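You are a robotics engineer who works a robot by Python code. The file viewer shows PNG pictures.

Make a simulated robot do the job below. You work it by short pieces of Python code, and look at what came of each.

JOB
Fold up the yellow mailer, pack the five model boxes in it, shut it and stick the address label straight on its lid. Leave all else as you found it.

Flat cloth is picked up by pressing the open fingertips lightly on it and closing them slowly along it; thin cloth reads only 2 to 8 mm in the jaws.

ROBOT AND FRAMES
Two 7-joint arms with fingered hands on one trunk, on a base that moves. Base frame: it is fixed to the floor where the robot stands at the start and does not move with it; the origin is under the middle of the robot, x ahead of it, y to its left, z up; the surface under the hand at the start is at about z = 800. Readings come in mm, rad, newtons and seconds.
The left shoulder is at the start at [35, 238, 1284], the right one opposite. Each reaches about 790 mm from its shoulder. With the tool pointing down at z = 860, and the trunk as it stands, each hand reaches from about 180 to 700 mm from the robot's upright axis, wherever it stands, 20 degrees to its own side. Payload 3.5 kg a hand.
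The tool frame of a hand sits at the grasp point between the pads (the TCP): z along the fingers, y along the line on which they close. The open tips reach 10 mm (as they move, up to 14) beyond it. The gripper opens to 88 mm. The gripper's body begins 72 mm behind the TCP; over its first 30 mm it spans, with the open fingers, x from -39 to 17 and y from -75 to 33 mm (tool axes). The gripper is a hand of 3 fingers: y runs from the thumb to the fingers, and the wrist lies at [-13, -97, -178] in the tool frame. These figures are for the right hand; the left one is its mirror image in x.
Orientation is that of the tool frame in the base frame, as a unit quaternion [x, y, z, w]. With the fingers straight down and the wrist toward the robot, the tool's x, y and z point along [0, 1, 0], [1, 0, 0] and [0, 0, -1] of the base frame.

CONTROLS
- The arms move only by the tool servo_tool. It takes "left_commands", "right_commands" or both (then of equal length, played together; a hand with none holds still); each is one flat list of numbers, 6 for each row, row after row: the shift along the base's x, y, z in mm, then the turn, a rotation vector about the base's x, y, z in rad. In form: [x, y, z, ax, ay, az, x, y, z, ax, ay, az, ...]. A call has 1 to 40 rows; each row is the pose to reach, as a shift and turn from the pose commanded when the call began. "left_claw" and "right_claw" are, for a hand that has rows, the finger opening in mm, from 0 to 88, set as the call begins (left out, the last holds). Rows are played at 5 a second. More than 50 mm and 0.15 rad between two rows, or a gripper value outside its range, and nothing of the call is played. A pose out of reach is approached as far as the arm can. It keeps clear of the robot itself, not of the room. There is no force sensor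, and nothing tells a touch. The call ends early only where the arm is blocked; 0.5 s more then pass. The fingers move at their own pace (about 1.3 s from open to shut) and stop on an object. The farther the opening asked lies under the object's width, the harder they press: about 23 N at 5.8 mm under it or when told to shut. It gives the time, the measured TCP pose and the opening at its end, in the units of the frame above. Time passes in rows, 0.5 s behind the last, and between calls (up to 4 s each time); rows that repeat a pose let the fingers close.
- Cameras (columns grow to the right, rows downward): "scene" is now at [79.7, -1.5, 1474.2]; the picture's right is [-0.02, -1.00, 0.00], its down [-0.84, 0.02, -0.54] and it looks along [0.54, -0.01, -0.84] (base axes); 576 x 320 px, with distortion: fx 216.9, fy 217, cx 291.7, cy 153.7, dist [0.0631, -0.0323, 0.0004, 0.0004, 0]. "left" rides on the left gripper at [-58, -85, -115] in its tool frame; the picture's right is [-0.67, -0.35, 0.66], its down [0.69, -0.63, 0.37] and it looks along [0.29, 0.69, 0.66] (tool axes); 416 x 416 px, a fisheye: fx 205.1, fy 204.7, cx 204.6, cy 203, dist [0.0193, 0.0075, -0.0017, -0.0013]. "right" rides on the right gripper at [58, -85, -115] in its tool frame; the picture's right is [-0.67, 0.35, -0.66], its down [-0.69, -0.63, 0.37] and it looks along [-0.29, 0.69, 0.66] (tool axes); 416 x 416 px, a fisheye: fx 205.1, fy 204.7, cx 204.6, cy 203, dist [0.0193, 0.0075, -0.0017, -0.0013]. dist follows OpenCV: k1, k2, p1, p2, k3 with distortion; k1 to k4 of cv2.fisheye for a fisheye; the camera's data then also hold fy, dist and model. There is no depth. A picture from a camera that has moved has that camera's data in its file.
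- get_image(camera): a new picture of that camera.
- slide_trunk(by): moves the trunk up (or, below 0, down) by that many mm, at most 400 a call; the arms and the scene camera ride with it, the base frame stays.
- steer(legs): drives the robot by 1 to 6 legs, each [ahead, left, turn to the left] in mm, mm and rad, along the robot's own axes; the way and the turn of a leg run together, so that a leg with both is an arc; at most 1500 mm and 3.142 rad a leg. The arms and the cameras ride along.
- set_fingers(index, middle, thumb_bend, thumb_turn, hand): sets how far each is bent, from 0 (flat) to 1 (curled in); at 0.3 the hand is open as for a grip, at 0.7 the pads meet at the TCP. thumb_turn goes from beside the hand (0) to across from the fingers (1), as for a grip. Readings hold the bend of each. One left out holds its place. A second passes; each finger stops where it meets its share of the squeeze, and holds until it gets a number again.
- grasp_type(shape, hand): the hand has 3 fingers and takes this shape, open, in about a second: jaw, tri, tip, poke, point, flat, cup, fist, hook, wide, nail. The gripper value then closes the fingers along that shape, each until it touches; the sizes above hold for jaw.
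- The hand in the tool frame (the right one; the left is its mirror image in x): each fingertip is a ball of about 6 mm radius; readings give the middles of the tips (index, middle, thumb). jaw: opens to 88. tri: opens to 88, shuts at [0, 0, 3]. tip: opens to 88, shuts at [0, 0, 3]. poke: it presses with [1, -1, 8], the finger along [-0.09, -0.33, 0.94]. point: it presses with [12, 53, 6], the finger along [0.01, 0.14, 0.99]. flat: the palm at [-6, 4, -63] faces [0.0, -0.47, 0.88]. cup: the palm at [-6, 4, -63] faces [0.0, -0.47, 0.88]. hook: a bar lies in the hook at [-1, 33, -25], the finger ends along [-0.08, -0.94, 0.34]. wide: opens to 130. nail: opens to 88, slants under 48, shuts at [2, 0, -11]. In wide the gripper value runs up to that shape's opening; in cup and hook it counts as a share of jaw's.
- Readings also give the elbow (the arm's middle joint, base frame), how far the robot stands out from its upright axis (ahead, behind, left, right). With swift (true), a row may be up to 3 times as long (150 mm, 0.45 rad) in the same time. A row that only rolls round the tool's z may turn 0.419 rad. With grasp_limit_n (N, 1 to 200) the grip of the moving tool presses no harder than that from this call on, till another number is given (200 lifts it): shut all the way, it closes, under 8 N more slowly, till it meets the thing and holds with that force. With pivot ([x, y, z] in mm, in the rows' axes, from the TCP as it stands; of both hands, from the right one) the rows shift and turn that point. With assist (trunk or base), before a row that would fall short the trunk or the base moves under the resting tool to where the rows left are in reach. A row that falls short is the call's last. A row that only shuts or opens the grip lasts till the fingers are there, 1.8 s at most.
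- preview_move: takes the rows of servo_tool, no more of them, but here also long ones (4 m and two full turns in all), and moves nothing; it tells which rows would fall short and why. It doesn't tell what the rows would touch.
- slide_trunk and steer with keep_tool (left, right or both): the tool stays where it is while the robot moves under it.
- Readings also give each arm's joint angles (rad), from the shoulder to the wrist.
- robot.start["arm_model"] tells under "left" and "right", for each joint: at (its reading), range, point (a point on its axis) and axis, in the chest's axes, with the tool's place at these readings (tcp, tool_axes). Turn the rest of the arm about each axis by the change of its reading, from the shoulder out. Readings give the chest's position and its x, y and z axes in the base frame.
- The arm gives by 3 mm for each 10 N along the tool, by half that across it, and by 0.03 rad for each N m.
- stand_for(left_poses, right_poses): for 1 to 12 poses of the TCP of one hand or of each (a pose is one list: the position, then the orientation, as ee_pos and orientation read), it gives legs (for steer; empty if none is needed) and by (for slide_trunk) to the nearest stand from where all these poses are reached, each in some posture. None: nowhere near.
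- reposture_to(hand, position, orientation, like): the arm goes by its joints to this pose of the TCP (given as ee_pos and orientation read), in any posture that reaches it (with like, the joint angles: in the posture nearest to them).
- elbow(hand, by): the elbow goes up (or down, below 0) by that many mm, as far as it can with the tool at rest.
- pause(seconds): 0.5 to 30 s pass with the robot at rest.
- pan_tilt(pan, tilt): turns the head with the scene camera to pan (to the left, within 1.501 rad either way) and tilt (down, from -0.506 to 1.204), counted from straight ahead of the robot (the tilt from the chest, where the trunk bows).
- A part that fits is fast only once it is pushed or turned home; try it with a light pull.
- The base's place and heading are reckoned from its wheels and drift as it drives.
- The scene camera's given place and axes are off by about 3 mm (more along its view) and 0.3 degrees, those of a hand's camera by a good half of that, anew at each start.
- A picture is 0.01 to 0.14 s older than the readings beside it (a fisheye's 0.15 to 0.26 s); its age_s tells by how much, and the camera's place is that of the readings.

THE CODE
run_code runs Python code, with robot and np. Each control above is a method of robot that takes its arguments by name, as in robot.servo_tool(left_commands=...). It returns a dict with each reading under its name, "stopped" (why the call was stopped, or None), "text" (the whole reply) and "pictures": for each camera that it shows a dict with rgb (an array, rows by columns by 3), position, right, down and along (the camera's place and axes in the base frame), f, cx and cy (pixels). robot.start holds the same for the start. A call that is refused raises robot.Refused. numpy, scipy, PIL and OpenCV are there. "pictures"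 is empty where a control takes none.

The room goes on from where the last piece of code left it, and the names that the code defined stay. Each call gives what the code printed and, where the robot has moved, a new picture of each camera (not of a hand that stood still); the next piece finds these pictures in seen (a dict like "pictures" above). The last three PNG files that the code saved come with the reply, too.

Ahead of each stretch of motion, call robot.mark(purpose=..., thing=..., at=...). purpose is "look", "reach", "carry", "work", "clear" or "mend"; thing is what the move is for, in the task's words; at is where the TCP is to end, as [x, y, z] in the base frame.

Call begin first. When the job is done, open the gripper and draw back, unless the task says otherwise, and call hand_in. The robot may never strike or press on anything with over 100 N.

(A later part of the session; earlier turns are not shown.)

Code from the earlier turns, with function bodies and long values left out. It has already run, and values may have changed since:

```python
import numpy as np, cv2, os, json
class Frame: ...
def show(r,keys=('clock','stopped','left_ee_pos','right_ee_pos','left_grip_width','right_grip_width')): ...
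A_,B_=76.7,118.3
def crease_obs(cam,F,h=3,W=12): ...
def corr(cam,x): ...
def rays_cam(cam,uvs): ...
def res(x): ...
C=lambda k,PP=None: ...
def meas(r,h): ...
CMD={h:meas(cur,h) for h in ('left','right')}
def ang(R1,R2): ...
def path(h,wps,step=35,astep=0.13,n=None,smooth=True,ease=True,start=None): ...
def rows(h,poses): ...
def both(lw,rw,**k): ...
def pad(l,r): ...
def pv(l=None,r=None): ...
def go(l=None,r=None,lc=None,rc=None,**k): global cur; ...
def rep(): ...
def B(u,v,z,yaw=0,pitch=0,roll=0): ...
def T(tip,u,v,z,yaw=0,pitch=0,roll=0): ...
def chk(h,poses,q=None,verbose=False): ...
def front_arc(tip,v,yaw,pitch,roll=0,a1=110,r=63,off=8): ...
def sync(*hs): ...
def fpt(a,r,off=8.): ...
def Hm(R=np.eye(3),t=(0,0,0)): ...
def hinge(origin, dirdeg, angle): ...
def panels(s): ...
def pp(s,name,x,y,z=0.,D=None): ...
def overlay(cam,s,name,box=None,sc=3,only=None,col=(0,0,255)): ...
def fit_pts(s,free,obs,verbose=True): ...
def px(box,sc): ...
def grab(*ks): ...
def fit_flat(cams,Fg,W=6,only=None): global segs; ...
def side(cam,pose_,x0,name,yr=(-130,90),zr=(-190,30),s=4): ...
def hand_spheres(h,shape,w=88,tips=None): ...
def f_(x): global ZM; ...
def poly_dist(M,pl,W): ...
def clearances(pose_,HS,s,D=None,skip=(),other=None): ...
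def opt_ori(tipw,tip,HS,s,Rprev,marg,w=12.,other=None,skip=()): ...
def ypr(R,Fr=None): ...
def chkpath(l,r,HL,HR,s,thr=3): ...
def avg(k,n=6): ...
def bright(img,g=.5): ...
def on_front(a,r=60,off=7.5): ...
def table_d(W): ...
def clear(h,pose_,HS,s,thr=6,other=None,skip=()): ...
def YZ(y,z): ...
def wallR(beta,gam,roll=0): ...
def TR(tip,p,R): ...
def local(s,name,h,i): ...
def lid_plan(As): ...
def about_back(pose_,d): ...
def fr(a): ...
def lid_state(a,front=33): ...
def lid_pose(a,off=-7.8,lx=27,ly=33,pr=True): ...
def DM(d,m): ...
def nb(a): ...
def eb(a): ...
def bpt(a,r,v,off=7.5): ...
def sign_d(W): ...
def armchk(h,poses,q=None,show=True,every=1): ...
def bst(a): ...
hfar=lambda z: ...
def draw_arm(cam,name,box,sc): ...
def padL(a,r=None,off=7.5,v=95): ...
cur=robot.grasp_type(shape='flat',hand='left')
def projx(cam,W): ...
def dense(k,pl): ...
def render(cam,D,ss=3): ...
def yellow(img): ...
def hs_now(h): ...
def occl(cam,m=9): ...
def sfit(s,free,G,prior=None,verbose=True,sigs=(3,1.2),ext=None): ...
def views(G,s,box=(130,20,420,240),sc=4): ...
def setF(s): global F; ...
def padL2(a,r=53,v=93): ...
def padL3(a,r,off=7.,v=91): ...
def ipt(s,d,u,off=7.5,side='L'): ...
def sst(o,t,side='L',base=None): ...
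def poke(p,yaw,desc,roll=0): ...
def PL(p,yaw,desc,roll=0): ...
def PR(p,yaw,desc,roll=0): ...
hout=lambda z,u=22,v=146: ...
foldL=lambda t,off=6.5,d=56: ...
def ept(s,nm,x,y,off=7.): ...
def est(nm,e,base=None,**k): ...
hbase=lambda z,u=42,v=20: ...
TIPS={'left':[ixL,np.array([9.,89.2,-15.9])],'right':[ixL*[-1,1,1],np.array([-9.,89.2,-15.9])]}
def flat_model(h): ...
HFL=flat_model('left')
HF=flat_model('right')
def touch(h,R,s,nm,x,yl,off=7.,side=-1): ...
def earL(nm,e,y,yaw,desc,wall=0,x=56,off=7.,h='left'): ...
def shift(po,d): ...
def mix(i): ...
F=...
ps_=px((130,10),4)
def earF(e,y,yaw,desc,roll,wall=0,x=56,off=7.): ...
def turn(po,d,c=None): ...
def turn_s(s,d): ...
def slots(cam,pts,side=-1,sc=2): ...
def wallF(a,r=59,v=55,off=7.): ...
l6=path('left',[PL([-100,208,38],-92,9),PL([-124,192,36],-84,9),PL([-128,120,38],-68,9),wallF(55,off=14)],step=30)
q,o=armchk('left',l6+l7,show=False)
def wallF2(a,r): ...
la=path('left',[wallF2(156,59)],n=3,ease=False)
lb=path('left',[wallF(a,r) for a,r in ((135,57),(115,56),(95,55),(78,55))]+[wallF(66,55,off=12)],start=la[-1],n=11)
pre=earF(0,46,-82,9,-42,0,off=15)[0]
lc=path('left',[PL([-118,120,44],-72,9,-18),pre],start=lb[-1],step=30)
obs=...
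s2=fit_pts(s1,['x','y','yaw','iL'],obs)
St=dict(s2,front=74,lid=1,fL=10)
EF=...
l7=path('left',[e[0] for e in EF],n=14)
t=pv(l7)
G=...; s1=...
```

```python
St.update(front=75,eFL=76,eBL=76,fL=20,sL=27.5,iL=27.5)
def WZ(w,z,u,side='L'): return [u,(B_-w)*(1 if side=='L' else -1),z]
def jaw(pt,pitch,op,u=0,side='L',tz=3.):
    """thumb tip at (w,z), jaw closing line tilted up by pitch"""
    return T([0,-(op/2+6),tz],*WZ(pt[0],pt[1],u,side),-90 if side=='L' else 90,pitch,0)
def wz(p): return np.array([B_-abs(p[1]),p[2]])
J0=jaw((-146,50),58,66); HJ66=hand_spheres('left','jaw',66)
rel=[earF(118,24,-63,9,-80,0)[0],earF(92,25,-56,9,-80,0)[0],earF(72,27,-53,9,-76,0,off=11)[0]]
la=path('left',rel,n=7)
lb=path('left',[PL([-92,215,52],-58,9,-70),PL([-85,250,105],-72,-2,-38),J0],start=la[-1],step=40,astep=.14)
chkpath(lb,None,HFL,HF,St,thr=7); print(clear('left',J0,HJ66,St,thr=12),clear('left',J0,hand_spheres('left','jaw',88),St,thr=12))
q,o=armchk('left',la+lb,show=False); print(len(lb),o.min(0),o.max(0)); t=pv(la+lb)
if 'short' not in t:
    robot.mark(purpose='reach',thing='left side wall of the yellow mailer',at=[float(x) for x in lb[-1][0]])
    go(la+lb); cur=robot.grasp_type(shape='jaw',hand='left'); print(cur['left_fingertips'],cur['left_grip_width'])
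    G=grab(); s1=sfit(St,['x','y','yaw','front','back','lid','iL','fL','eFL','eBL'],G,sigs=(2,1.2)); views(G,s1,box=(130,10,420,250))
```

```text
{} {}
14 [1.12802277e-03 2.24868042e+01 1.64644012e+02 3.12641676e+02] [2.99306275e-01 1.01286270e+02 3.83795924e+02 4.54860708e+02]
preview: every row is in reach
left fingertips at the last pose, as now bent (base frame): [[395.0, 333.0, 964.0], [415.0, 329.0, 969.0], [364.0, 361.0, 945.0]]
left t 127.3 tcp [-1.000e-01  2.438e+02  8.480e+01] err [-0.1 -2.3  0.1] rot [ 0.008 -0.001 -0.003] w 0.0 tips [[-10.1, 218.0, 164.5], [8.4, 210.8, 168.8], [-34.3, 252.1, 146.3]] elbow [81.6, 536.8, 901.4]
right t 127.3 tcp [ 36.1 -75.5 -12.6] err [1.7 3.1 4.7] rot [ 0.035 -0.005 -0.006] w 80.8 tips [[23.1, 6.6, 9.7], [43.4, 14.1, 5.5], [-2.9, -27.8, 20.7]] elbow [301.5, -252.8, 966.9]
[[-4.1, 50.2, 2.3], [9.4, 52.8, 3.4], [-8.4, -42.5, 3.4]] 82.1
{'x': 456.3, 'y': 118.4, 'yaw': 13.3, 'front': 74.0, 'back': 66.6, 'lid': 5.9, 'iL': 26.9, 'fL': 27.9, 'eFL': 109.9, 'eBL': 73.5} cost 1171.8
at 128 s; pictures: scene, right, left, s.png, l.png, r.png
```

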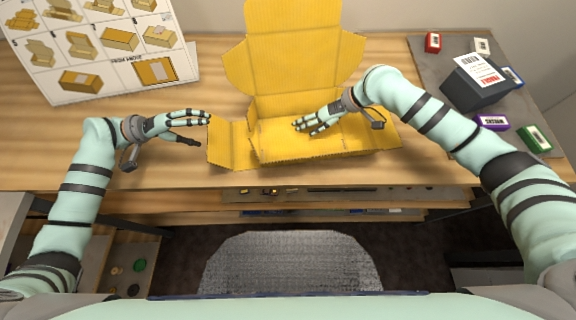

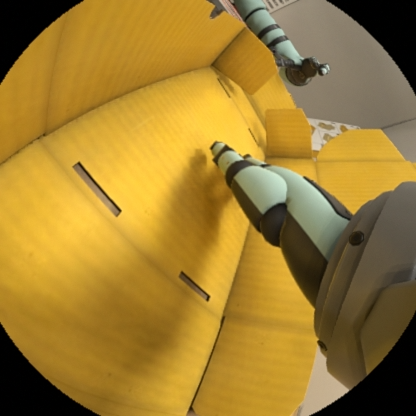

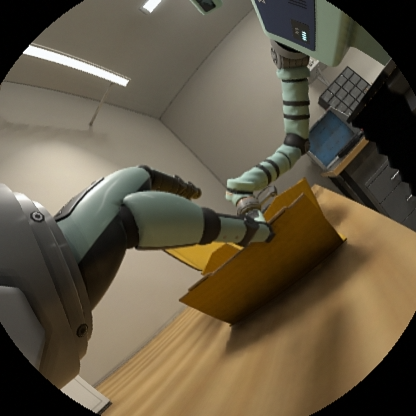

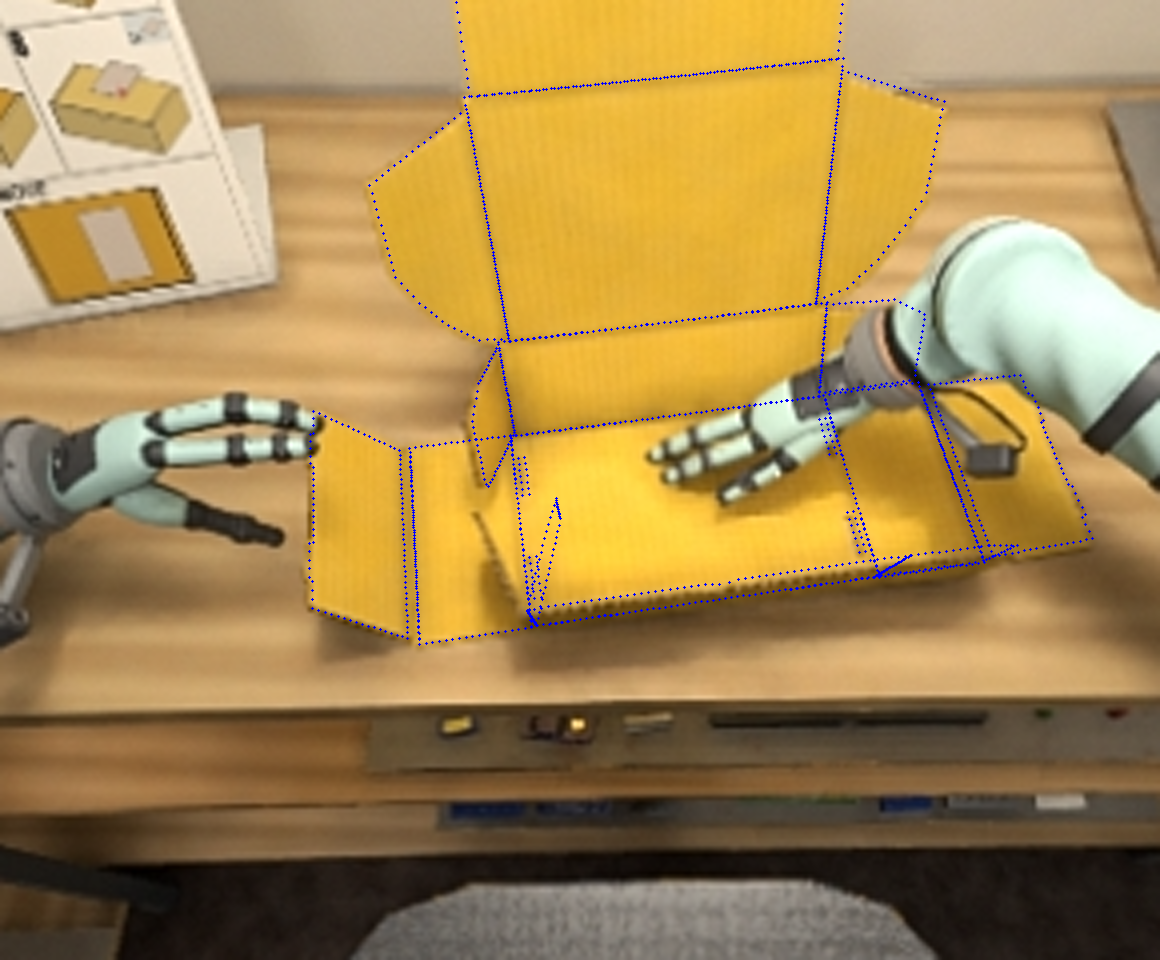

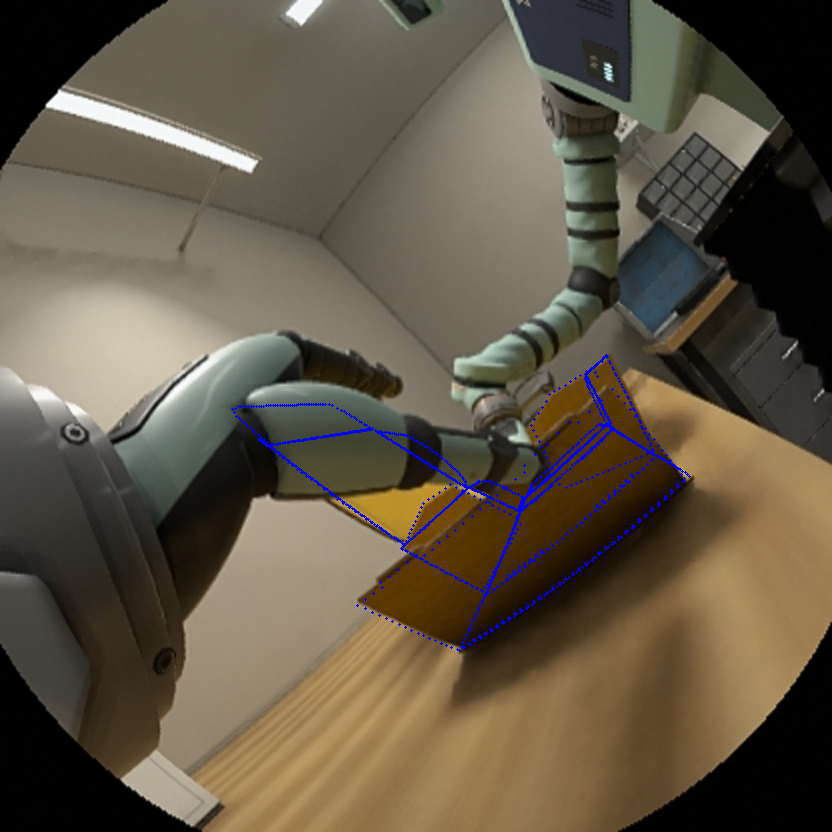

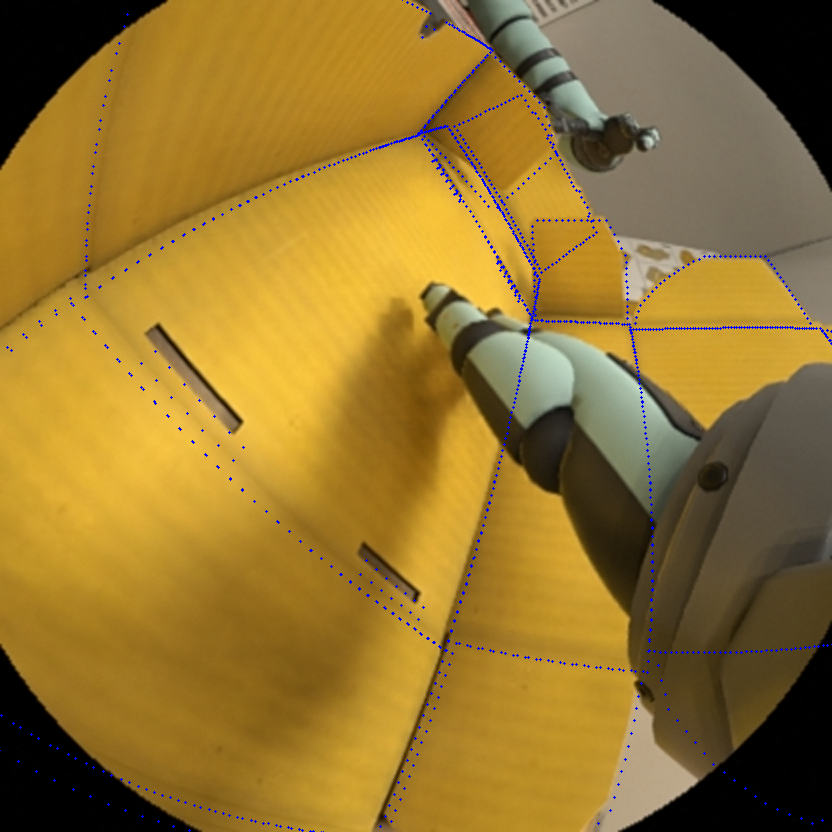

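```python
St.update(front=75,back=68,lid=3,eFL=70,eBL=72,fL=23)
def sp(o,t,pan,d,off=7.5,side='L'):
    return wz(F.l(pp(sst(o,t,side),pan+side,d,0,-off)))
steps=[(0,55,'i',24),(15,66,'i',21),(30,70,'i',15),(45,66,'s',4),(58,62,'o',66),(72,58,'o',57)]
PT=[sp(*a) for a in steps]; print(np.round(PT))
JP=[jaw(p,58,66) for p in PT]
for a,po in zip(steps,JP): print(a,clear('left',po,HJ66,sst(a[0],a[1]),thr=6))
la=path('left',[jaw(PT[0]+[-14,7],58,66),JP[0]],ease=False,step=22); lb=path('left',JP[1:],start=JP[0],n=11)
q,o=armchk('left',la+lb,show=False); print(o.min(0),o.max(0)); t=pv(la+lb)
if 'short' not in t:
    robot.mark(purpose='work',thing='left side wall of the yellow mailer',at=[float(x) for x in lb[-1][0]])
    go(la+lb,lc=66); print(cur['left_fingertips'])
    G=grab(); s1=sst(72,58); s1.update(eFL=82,eBL=82); views(G,s1,box=(130,10,420,250))
```

```text
[[-99.  20.]
 [-86.  45.]
 [-71.  61.]
 [-60.  55.]
 [-41.  53.]
 [-25.  53.]]
(0, 55, 'i', 24) {'th2-iL-': -0.1}
(15, 66, 'i', 21) {'th2-iL-': 0.3}
(30, 70, 'i', 15) {'th2-iL-': 0.4}
(45, 66, 's', 4) {'ix2-iL+': -3.7, 'mi2-iL+': -3.2, 'ix1-iL-': -2.2, 'mi1-iL-': -1.4, 'th2-sL-': 0.2, 'th2-iL-': 1.3, 'th2-oL-': 2.4}
(58, 62, 'o', 66) {'ix2-iL-': -6.2, 'mi2-iL-': -6.2, 'mi1-iL-': -3.6, 'ix1-iL-': -3.5, 'th2-oL-': -0.1, 'th2-sL-': 3.1}
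(72, 58, 'o', 57) {'ix2-iL-': -6.5, 'mi2-iL-': -6.5, 'th2-oL-': 0.1, 'ix1-iL-': 3.7, 'mi1-iL-': 3.8}
[2.22499444e-03 1.88991405e+01 1.66414526e+02 4.32218178e+02] [1.81922545e-01 4.90392998e+01 1.79371043e+02 4.59603199e+02]
preview: every row is in reach
left fingertips at the last pose, as now bent (base frame): [[427.0, 213.0, 928.0], [441.0, 214.0, 930.0], [413.0, 260.0, 849.0]]
left t 131.5 tcp [  1.1 124.4  87.5] err [ 1.1 -0.5 -0.6] rot [ 0.01   0.002 -0.003] w 64.7 tips [[-3.7, 101.2, 118.6], [10.2, 101.4, 119.4], [1.0, 143.4, 53.5]] elbow [110.8, 479.3, 872.3]
right t 131.5 tcp [ 33.9 -75.8 -11.7] err [-0.5  2.8  5.6] rot [ 0.037 -0.006 -0.006] w 0.0 tips [[22.3, 6.3, 8.3], [41.6, 13.0, 6.7], [-5.0, -28.2, 21.7]] elbow [301.5, -252.8, 966.9]
[[-4.8, 38.7, 2.9], [9.1, 39.3, 2.2], [0.0, -38.9, 2.3]]
at 131 s; pictures: scene, left, s.png, l.png, r.png
```

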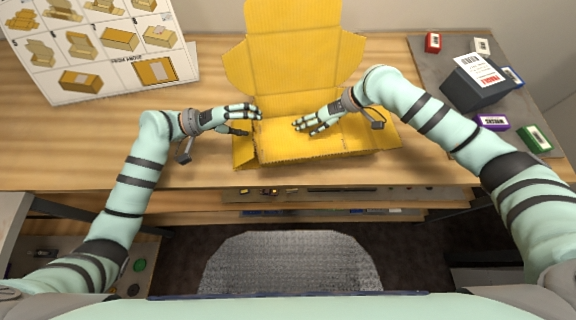

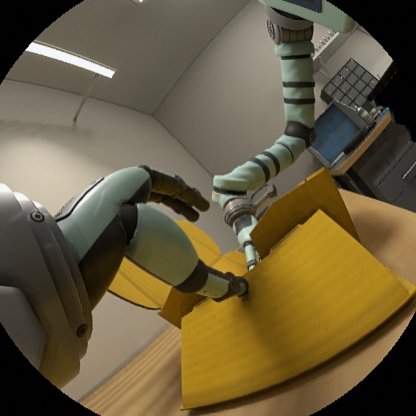

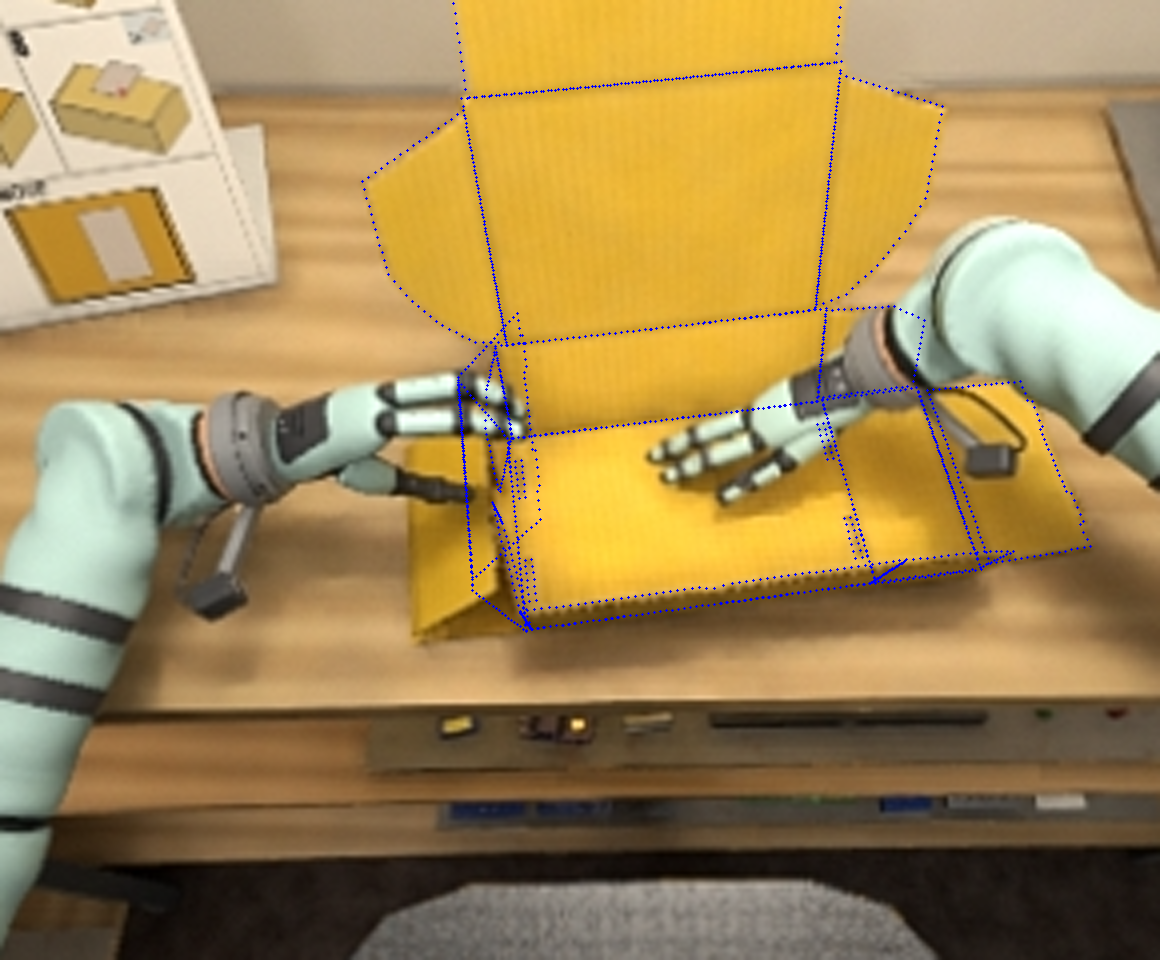

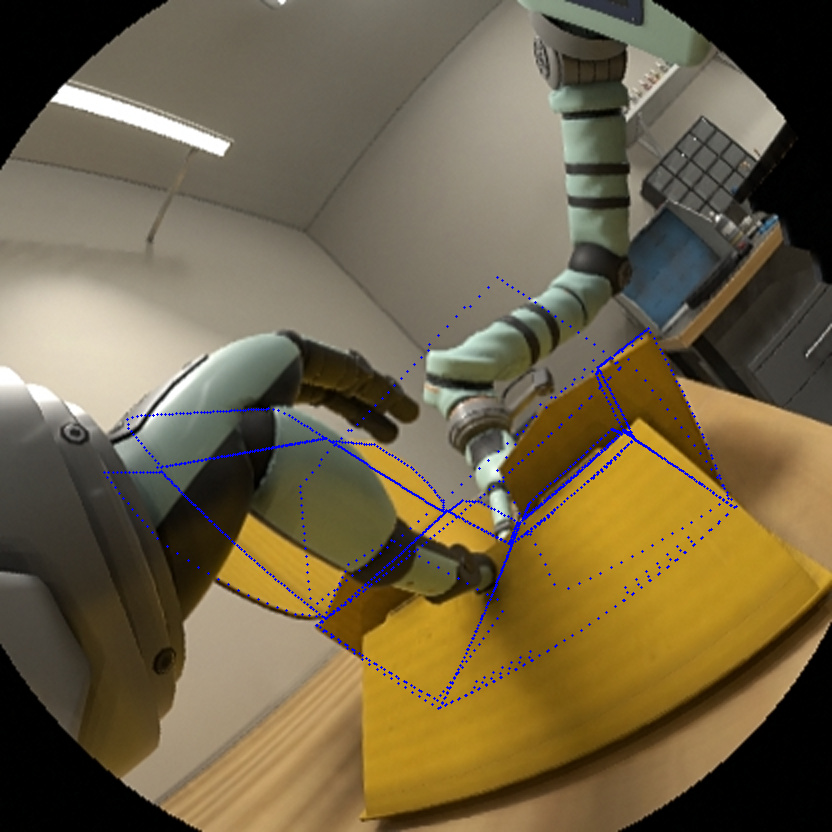

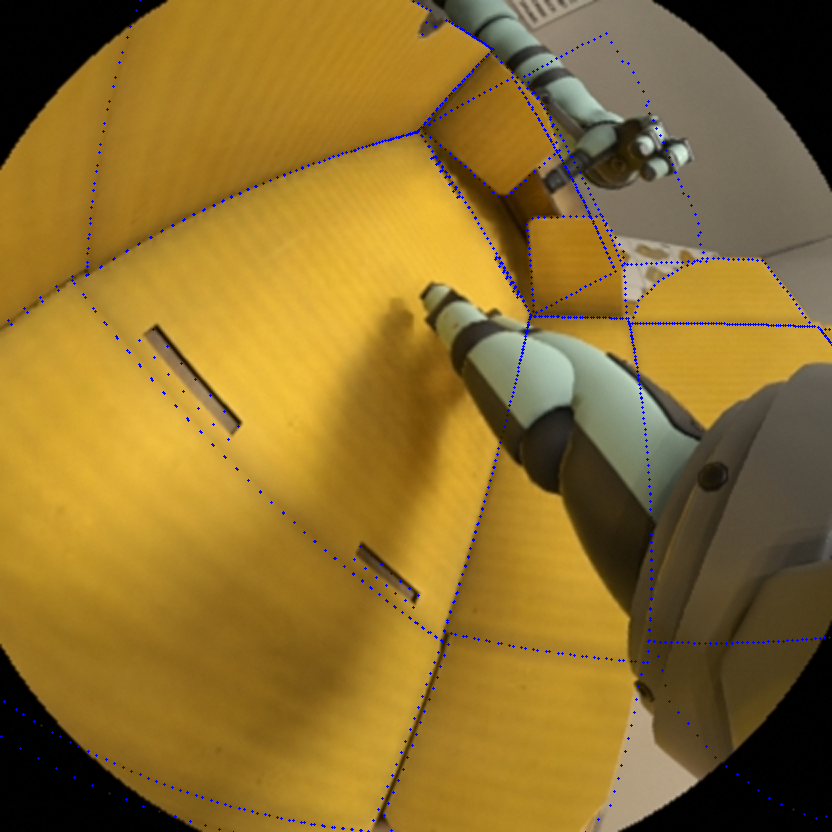

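```python
def pin(o,t,pitch,d=53,u=0,side='L'):
    p=sp(o,t,'i',d,0,side); return T([0,0,3],*WZ(p[0],p[1],u,side),-90 if side=='L' else 90,pitch,0)
HJ44=hand_spheres('left','jaw',44)
wp=[jaw(sp(2,125,'i',60),54,56),jaw(sp(1,105,'i',57),45,46),jaw(sp(0,85,'i',55),34,44),pin(0,68,22)]
for po,t in zip(wp,(125,105,85,68)): print(t,clear('left',po,HJ44,sst(0,t),thr=8))
la=path('left',wp,n=11)
arcP=[(20,60,16),(45,54,6),(68,50,-6),(84,48,-14)]
for o,t,p in arcP: print(o,clear('left',pin(o,t,p),hand_spheres('left','jaw',3),sst(o,t),thr=10,other=(CMD['right'],HF),skip=('iL',)))
lb=path('left',[pin(*a) for a in arcP],start=la[-1],n=12)
q,o=armchk('left',la+lb,show=False); print(o.min(0),o.max(0)); t=pv(la+lb)
if 'short' not in t:
    robot.mark(purpose='mend',thing='left inner wall of the yellow mailer',at=[float(x) for x in la[-1][0]])
    go(la,lc=44); G=grab('left','scene'); views(G,sst(0,68),box=(130,10,420,250))
```

```text
125 {'th2-iL-': -0.4}
105 {'th2-iL-': -0.9}
85 {'th2-iL-': -0.0}
68 {}
20 {}
45 {}
68 {}
84 {}
[8.05783881e-04 4.61795245e+01 1.73545080e+02 3.59450996e+02] [2.89131733e-01 2.01346645e+02 2.17996869e+02 4.28431324e+02]
preview: every row is in reach
left fingertips at the last pose, as now bent (base frame): [[437.0, 168.0, 910.0], [451.0, 171.0, 910.0], [425.0, 243.0, 930.0]]
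left t 134.2 tcp [  0.6 217.4  56.6] err [ 0.6 -0.9 -0.9] rot [0.001 0.001 0.003] w 44.3 tips [[-3.0, 190.6, 64.4], [10.7, 189.9, 64.5], [0.8, 243.7, 43.9]] elbow [113.6, 577.1, 944.6]
right t 134.2 tcp [ 34.5 -75.9 -12.2] err [0.1 2.8 5.1] rot [ 0.04  -0.006 -0.004] w 80.5 tips [[22.6, 4.6, 6.4], [42.8, 12.4, 5.4], [-4.5, -28.4, 21.3]] elbow [301.5, -252.8, 966.9]
at 134 s; pictures: scene, right, left, s.png, l.png
```

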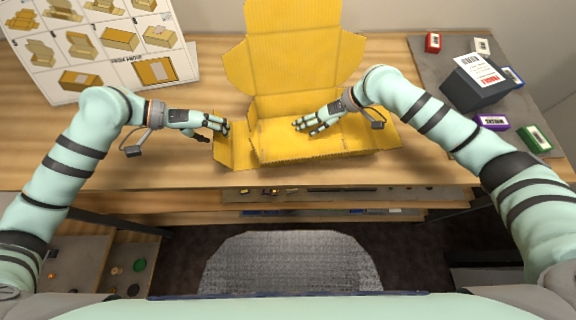

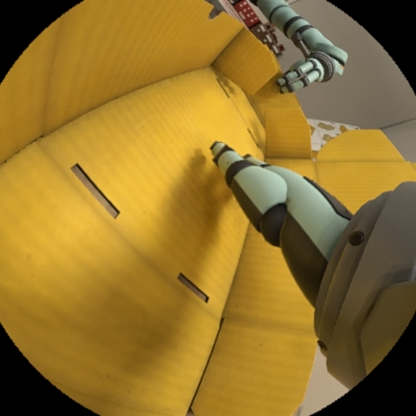

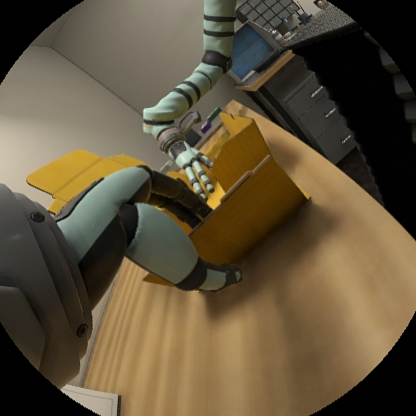

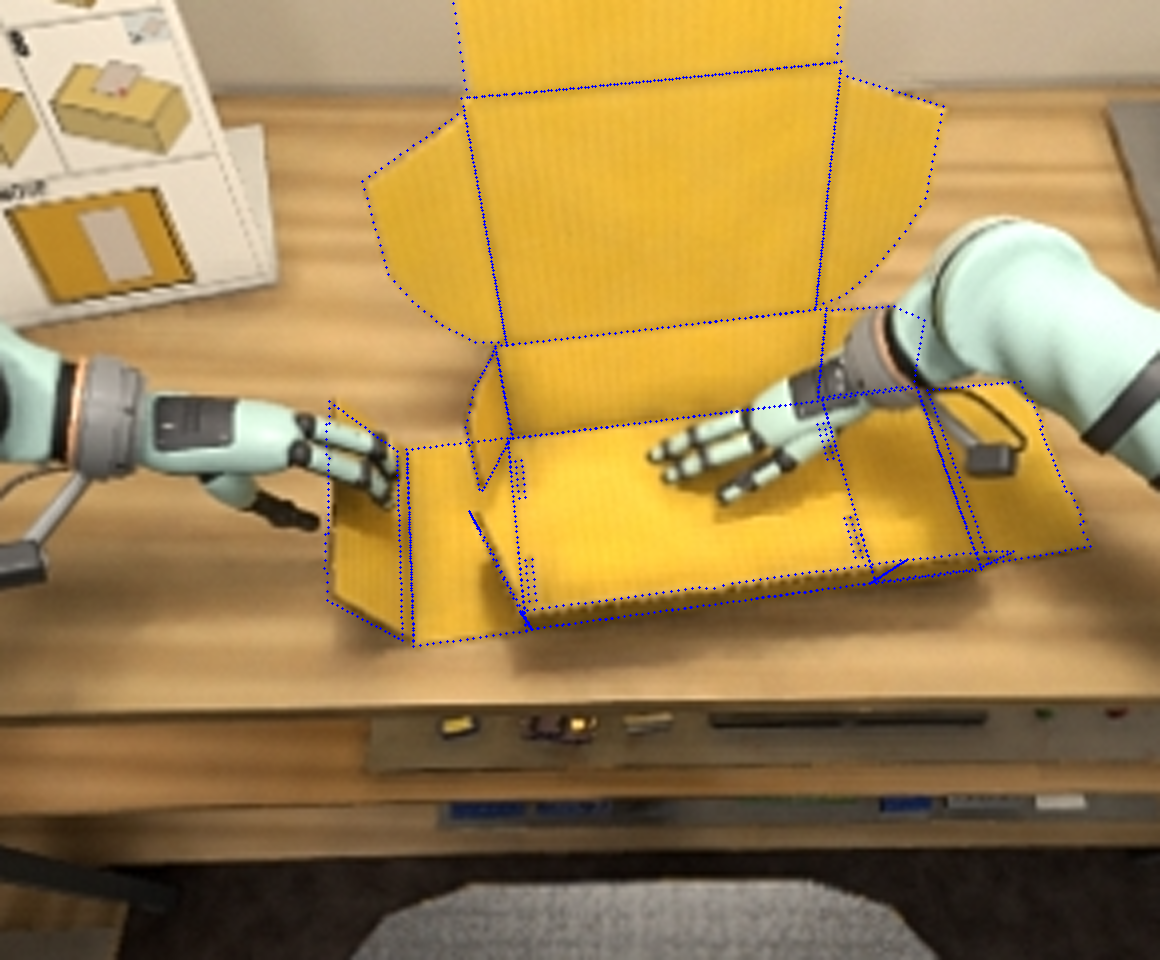

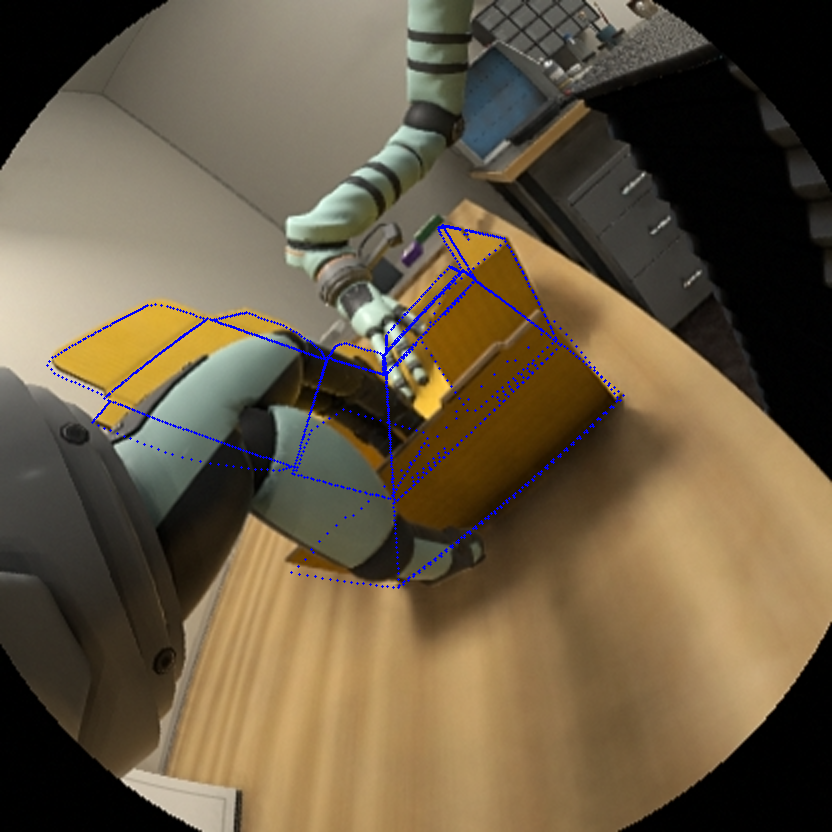

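```python
robot.mark(purpose='work',thing='left side wall of the yellow mailer',at=[float(x) for x in lb[-1][0]])
go([pin(1,70,22)],lc=0)
lb=path('left',[pin(*a) for a in arcP],n=12)
go(lb); G=grab(); s1=sst(84,48); s1.update(eFL=87,eBL=87); views(G,s1,box=(130,10,420,250))
```

```text
left t 134.9 tcp [  0.7 214.9  59.6] err [ 0.7 -0.6 -0.4] rot [0.001 0.001 0.003] w 30.2 tips [[-4.6, 195.2, 65.0], [10.1, 195.1, 64.7], [1.5, 235.3, 48.1]] elbow [112.1, 576.5, 943.5]
right t 134.9 tcp [ 34.5 -76.2 -12.4] err [0.1 2.5 4.9] rot [ 0.04  -0.006 -0.004] w 0.0 tips [[22.3, 4.5, 6.8], [42.7, 12.2, 5.2], [-4.6, -28.7, 21.1]] elbow [301.5, -252.8, 966.9]
left t 137.8 tcp [ -0.   86.1 120.7] err [-0.  -1.4 -2.6] rot [ 0.006 -0.002  0.001] w 0.0 tips [[-5.7, 88.6, 119.5], [10.3, 85.5, 117.4], [2.6, 86.1, 121.3]] elbow [300.0, 505.4, 1048.8]
right t 137.8 tcp [ 34.5 -76.1 -12.6] err [0.1 2.6 4.7] rot [ 0.038 -0.006 -0.004] w 80.4 tips [[22.4, 4.7, 6.4], [42.2, 12.2, 5.6], [-4.6, -28.6, 20.9]] elbow [303.4, -251.3, 967.2]
at 138 s; pictures: scene, left, s.png, l.png, r.png
```

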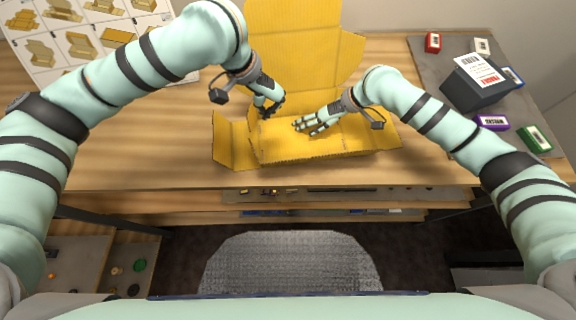

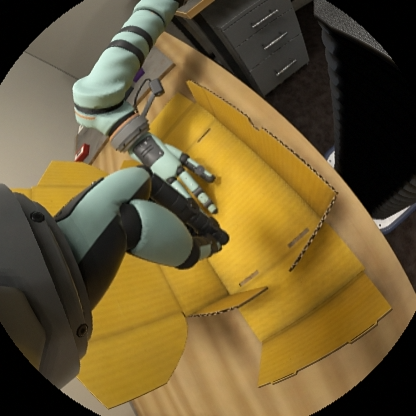

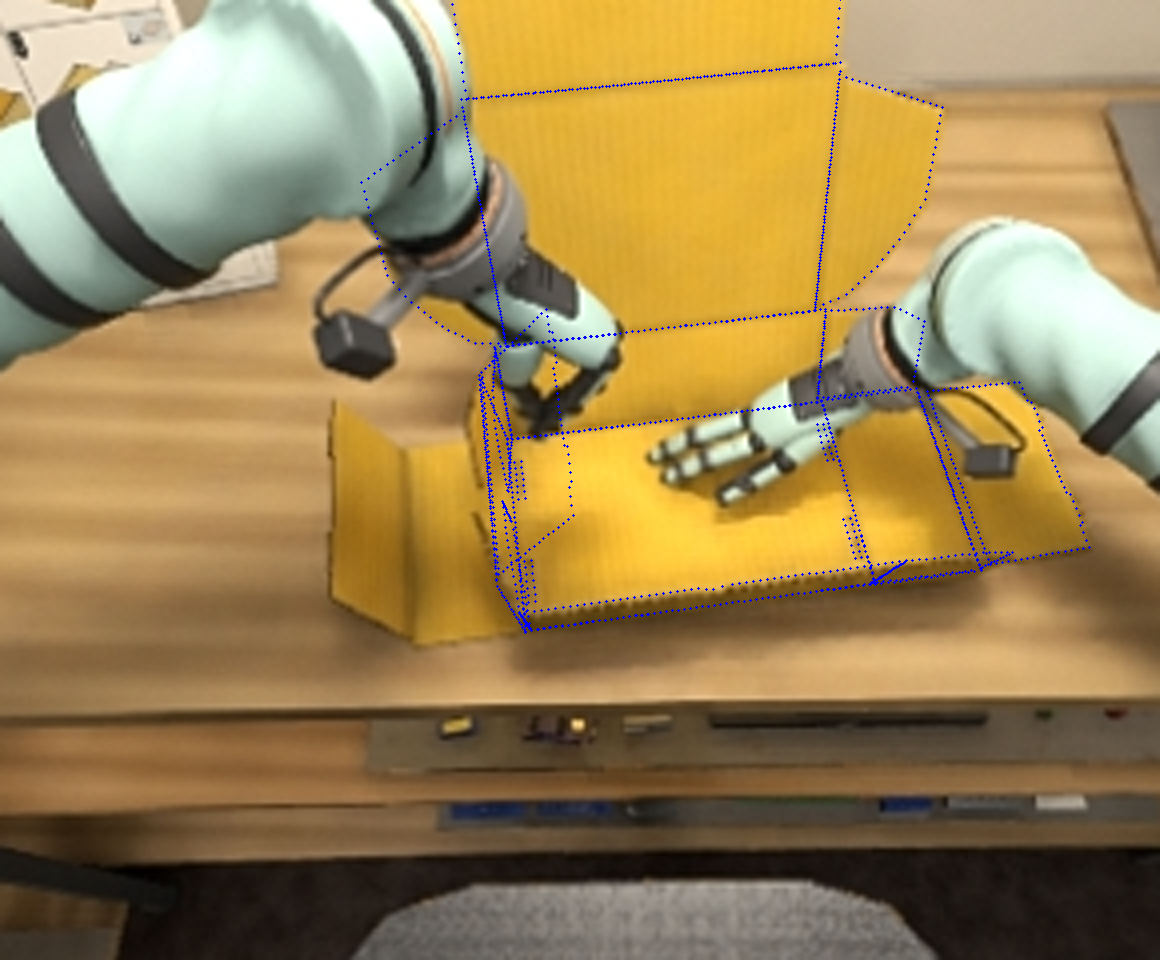

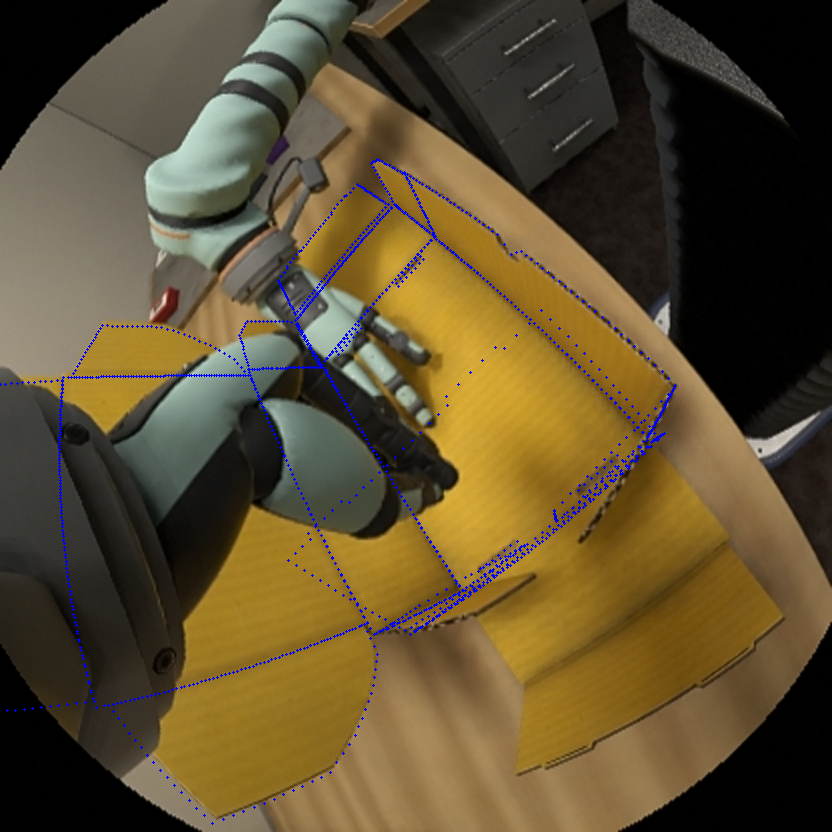

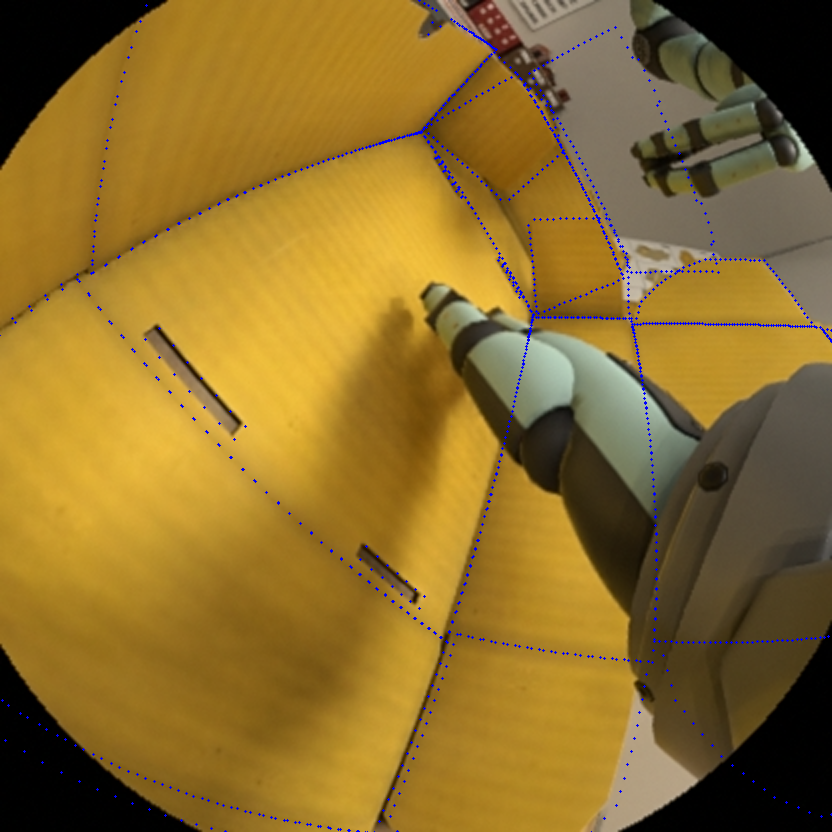

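```python
def grip(l=None,r=None,n=1,**k):
    global cur
    if l is not None: k.update(left_commands=[0]*6*n,left_claw=l)
    if r is not None: k.update(right_commands=[0]*6*n,right_claw=r)
    cur=robot.servo_tool(**k); rep(); return cur
g0=pin(0,70,20,d=51)
la=path('left',[pin(0,70,8,d=118),pin(0,70,18,d=92),g0],step=30)
for i,po in enumerate(la):
    c_=clear('left',po,hand_spheres('left','jaw',36),sst(0,70),thr=8)
    if c_: print(i,c_)
t=pv(la)
if 'short' not in t:
    robot.mark(purpose='mend',thing='left inner wall of the yellow mailer',at=[float(x) for x in g0[0]])
    go(la,lc=38); grip(l=0); print(cur['left_fingertips']); G=grab('left'); views(G,sst(0,70))
```

```text
preview: every row is in reach
left fingertips at the last pose, as now bent (base frame): [[400.0, 330.0, 853.0], [416.0, 331.0, 853.0], [408.0, 331.0, 856.0]]
left t 140.3 tcp [  0.5 215.8  54.6] err [ 0.5  0.1 -1.8] rot [ 0.006  0.004 -0.   ] w 36.9 tips [[-4.2, 191.7, 59.0], [9.6, 191.1, 59.6], [0.4, 239.0, 42.8]] elbow [115.6, 583.6, 952.3]
right t 140.3 tcp [ 34.4 -76.1 -12.6] err [-0.   2.5  4.7] rot [ 0.038 -0.006 -0.004] w 80.4 tips [[22.2, 4.6, 6.4], [42.1, 12.1, 5.6], [-4.7, -28.6, 20.9]] elbow [303.4, -251.3, 967.2]
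left t 142.0 tcp [  0.6 215.9  54.9] err [ 0.6  0.1 -1.5] rot [ 0.008  0.004 -0.   ] w 0.1 tips [[-5.4, 211.5, 52.5], [10.2, 210.7, 52.7], [0.5, 222.8, 48.9]] elbow [115.6, 583.6, 952.3]
right t 142.0 tcp [ 34.3 -76.  -12.2] err [-0.1  2.6  5.1] rot [ 0.04  -0.006 -0.004] w 0.1 tips [[22.5, 4.4, 6.1], [43.0, 12.2, 6.3], [-4.8, -28.6, 21.3]] elbow [303.4, -251.3, 967.2]
[[-6.0, 3.3, 3.7], [9.6, 4.1, 3.8], [-0.1, -8.5, 3.4]]
at 142 s; pictures: scene, right, left, l.png
```

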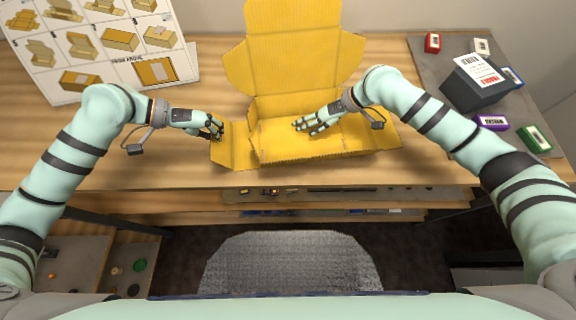

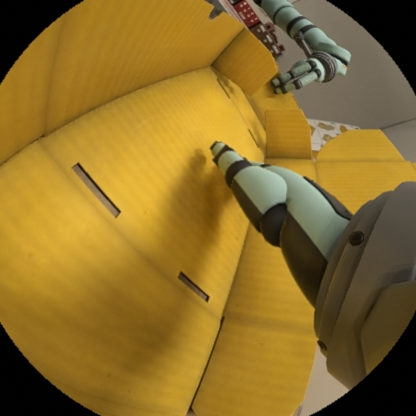

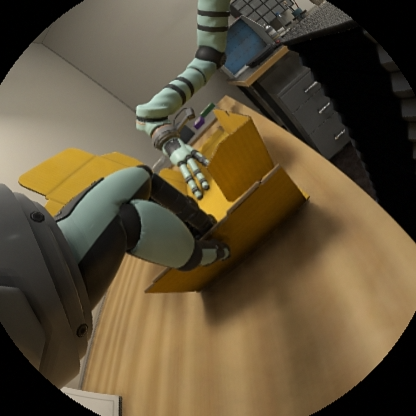

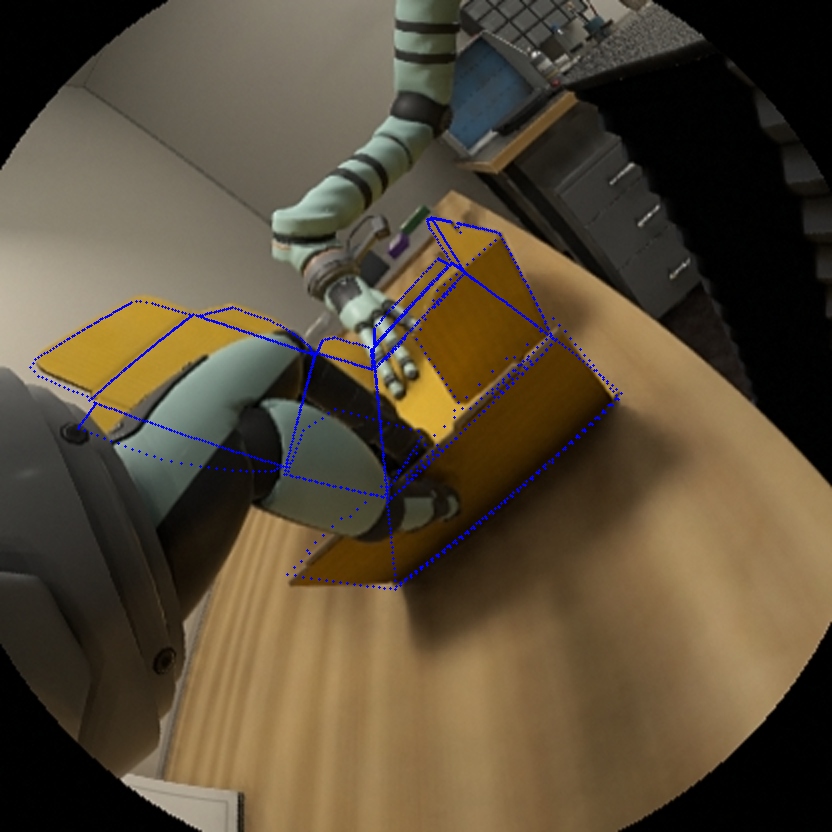

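```python
lb=path('left',[pin(*a,d=50) for a in arcP],n=13)
robot.mark(purpose='work',thing='left side wall of the yellow mailer',at=[float(x) for x in lb[-1][0]])
go(lb); G=grab(); s1=sst(84,48); s1.update(eFL=87,eBL=87); views(G,s1,box=(130,10,420,250))
```

```text
left t 145.2 tcp [  0.8  89.2 121.9] err [ 0.8 -0.3  0.8] rot [ 0.011 -0.007  0.006] w 0.1 tips [[-3.9, 87.7, 118.1], [9.0, 87.5, 117.9], [1.3, 96.2, 121.7]] elbow [303.3, 506.8, 1058.7]
right t 145.2 tcp [ 34.2 -75.9 -12.6] err [-0.2  2.7  4.7] rot [ 0.038 -0.006 -0.002] w 0.1 tips [[22.8, 5.9, 7.0], [42.2, 13.0, 5.4], [-4.9, -28.5, 20.8]] elbow [298.4, -250.4, 970.7]
at 145 s; pictures: scene, left, s.png, l.png, r.png
```

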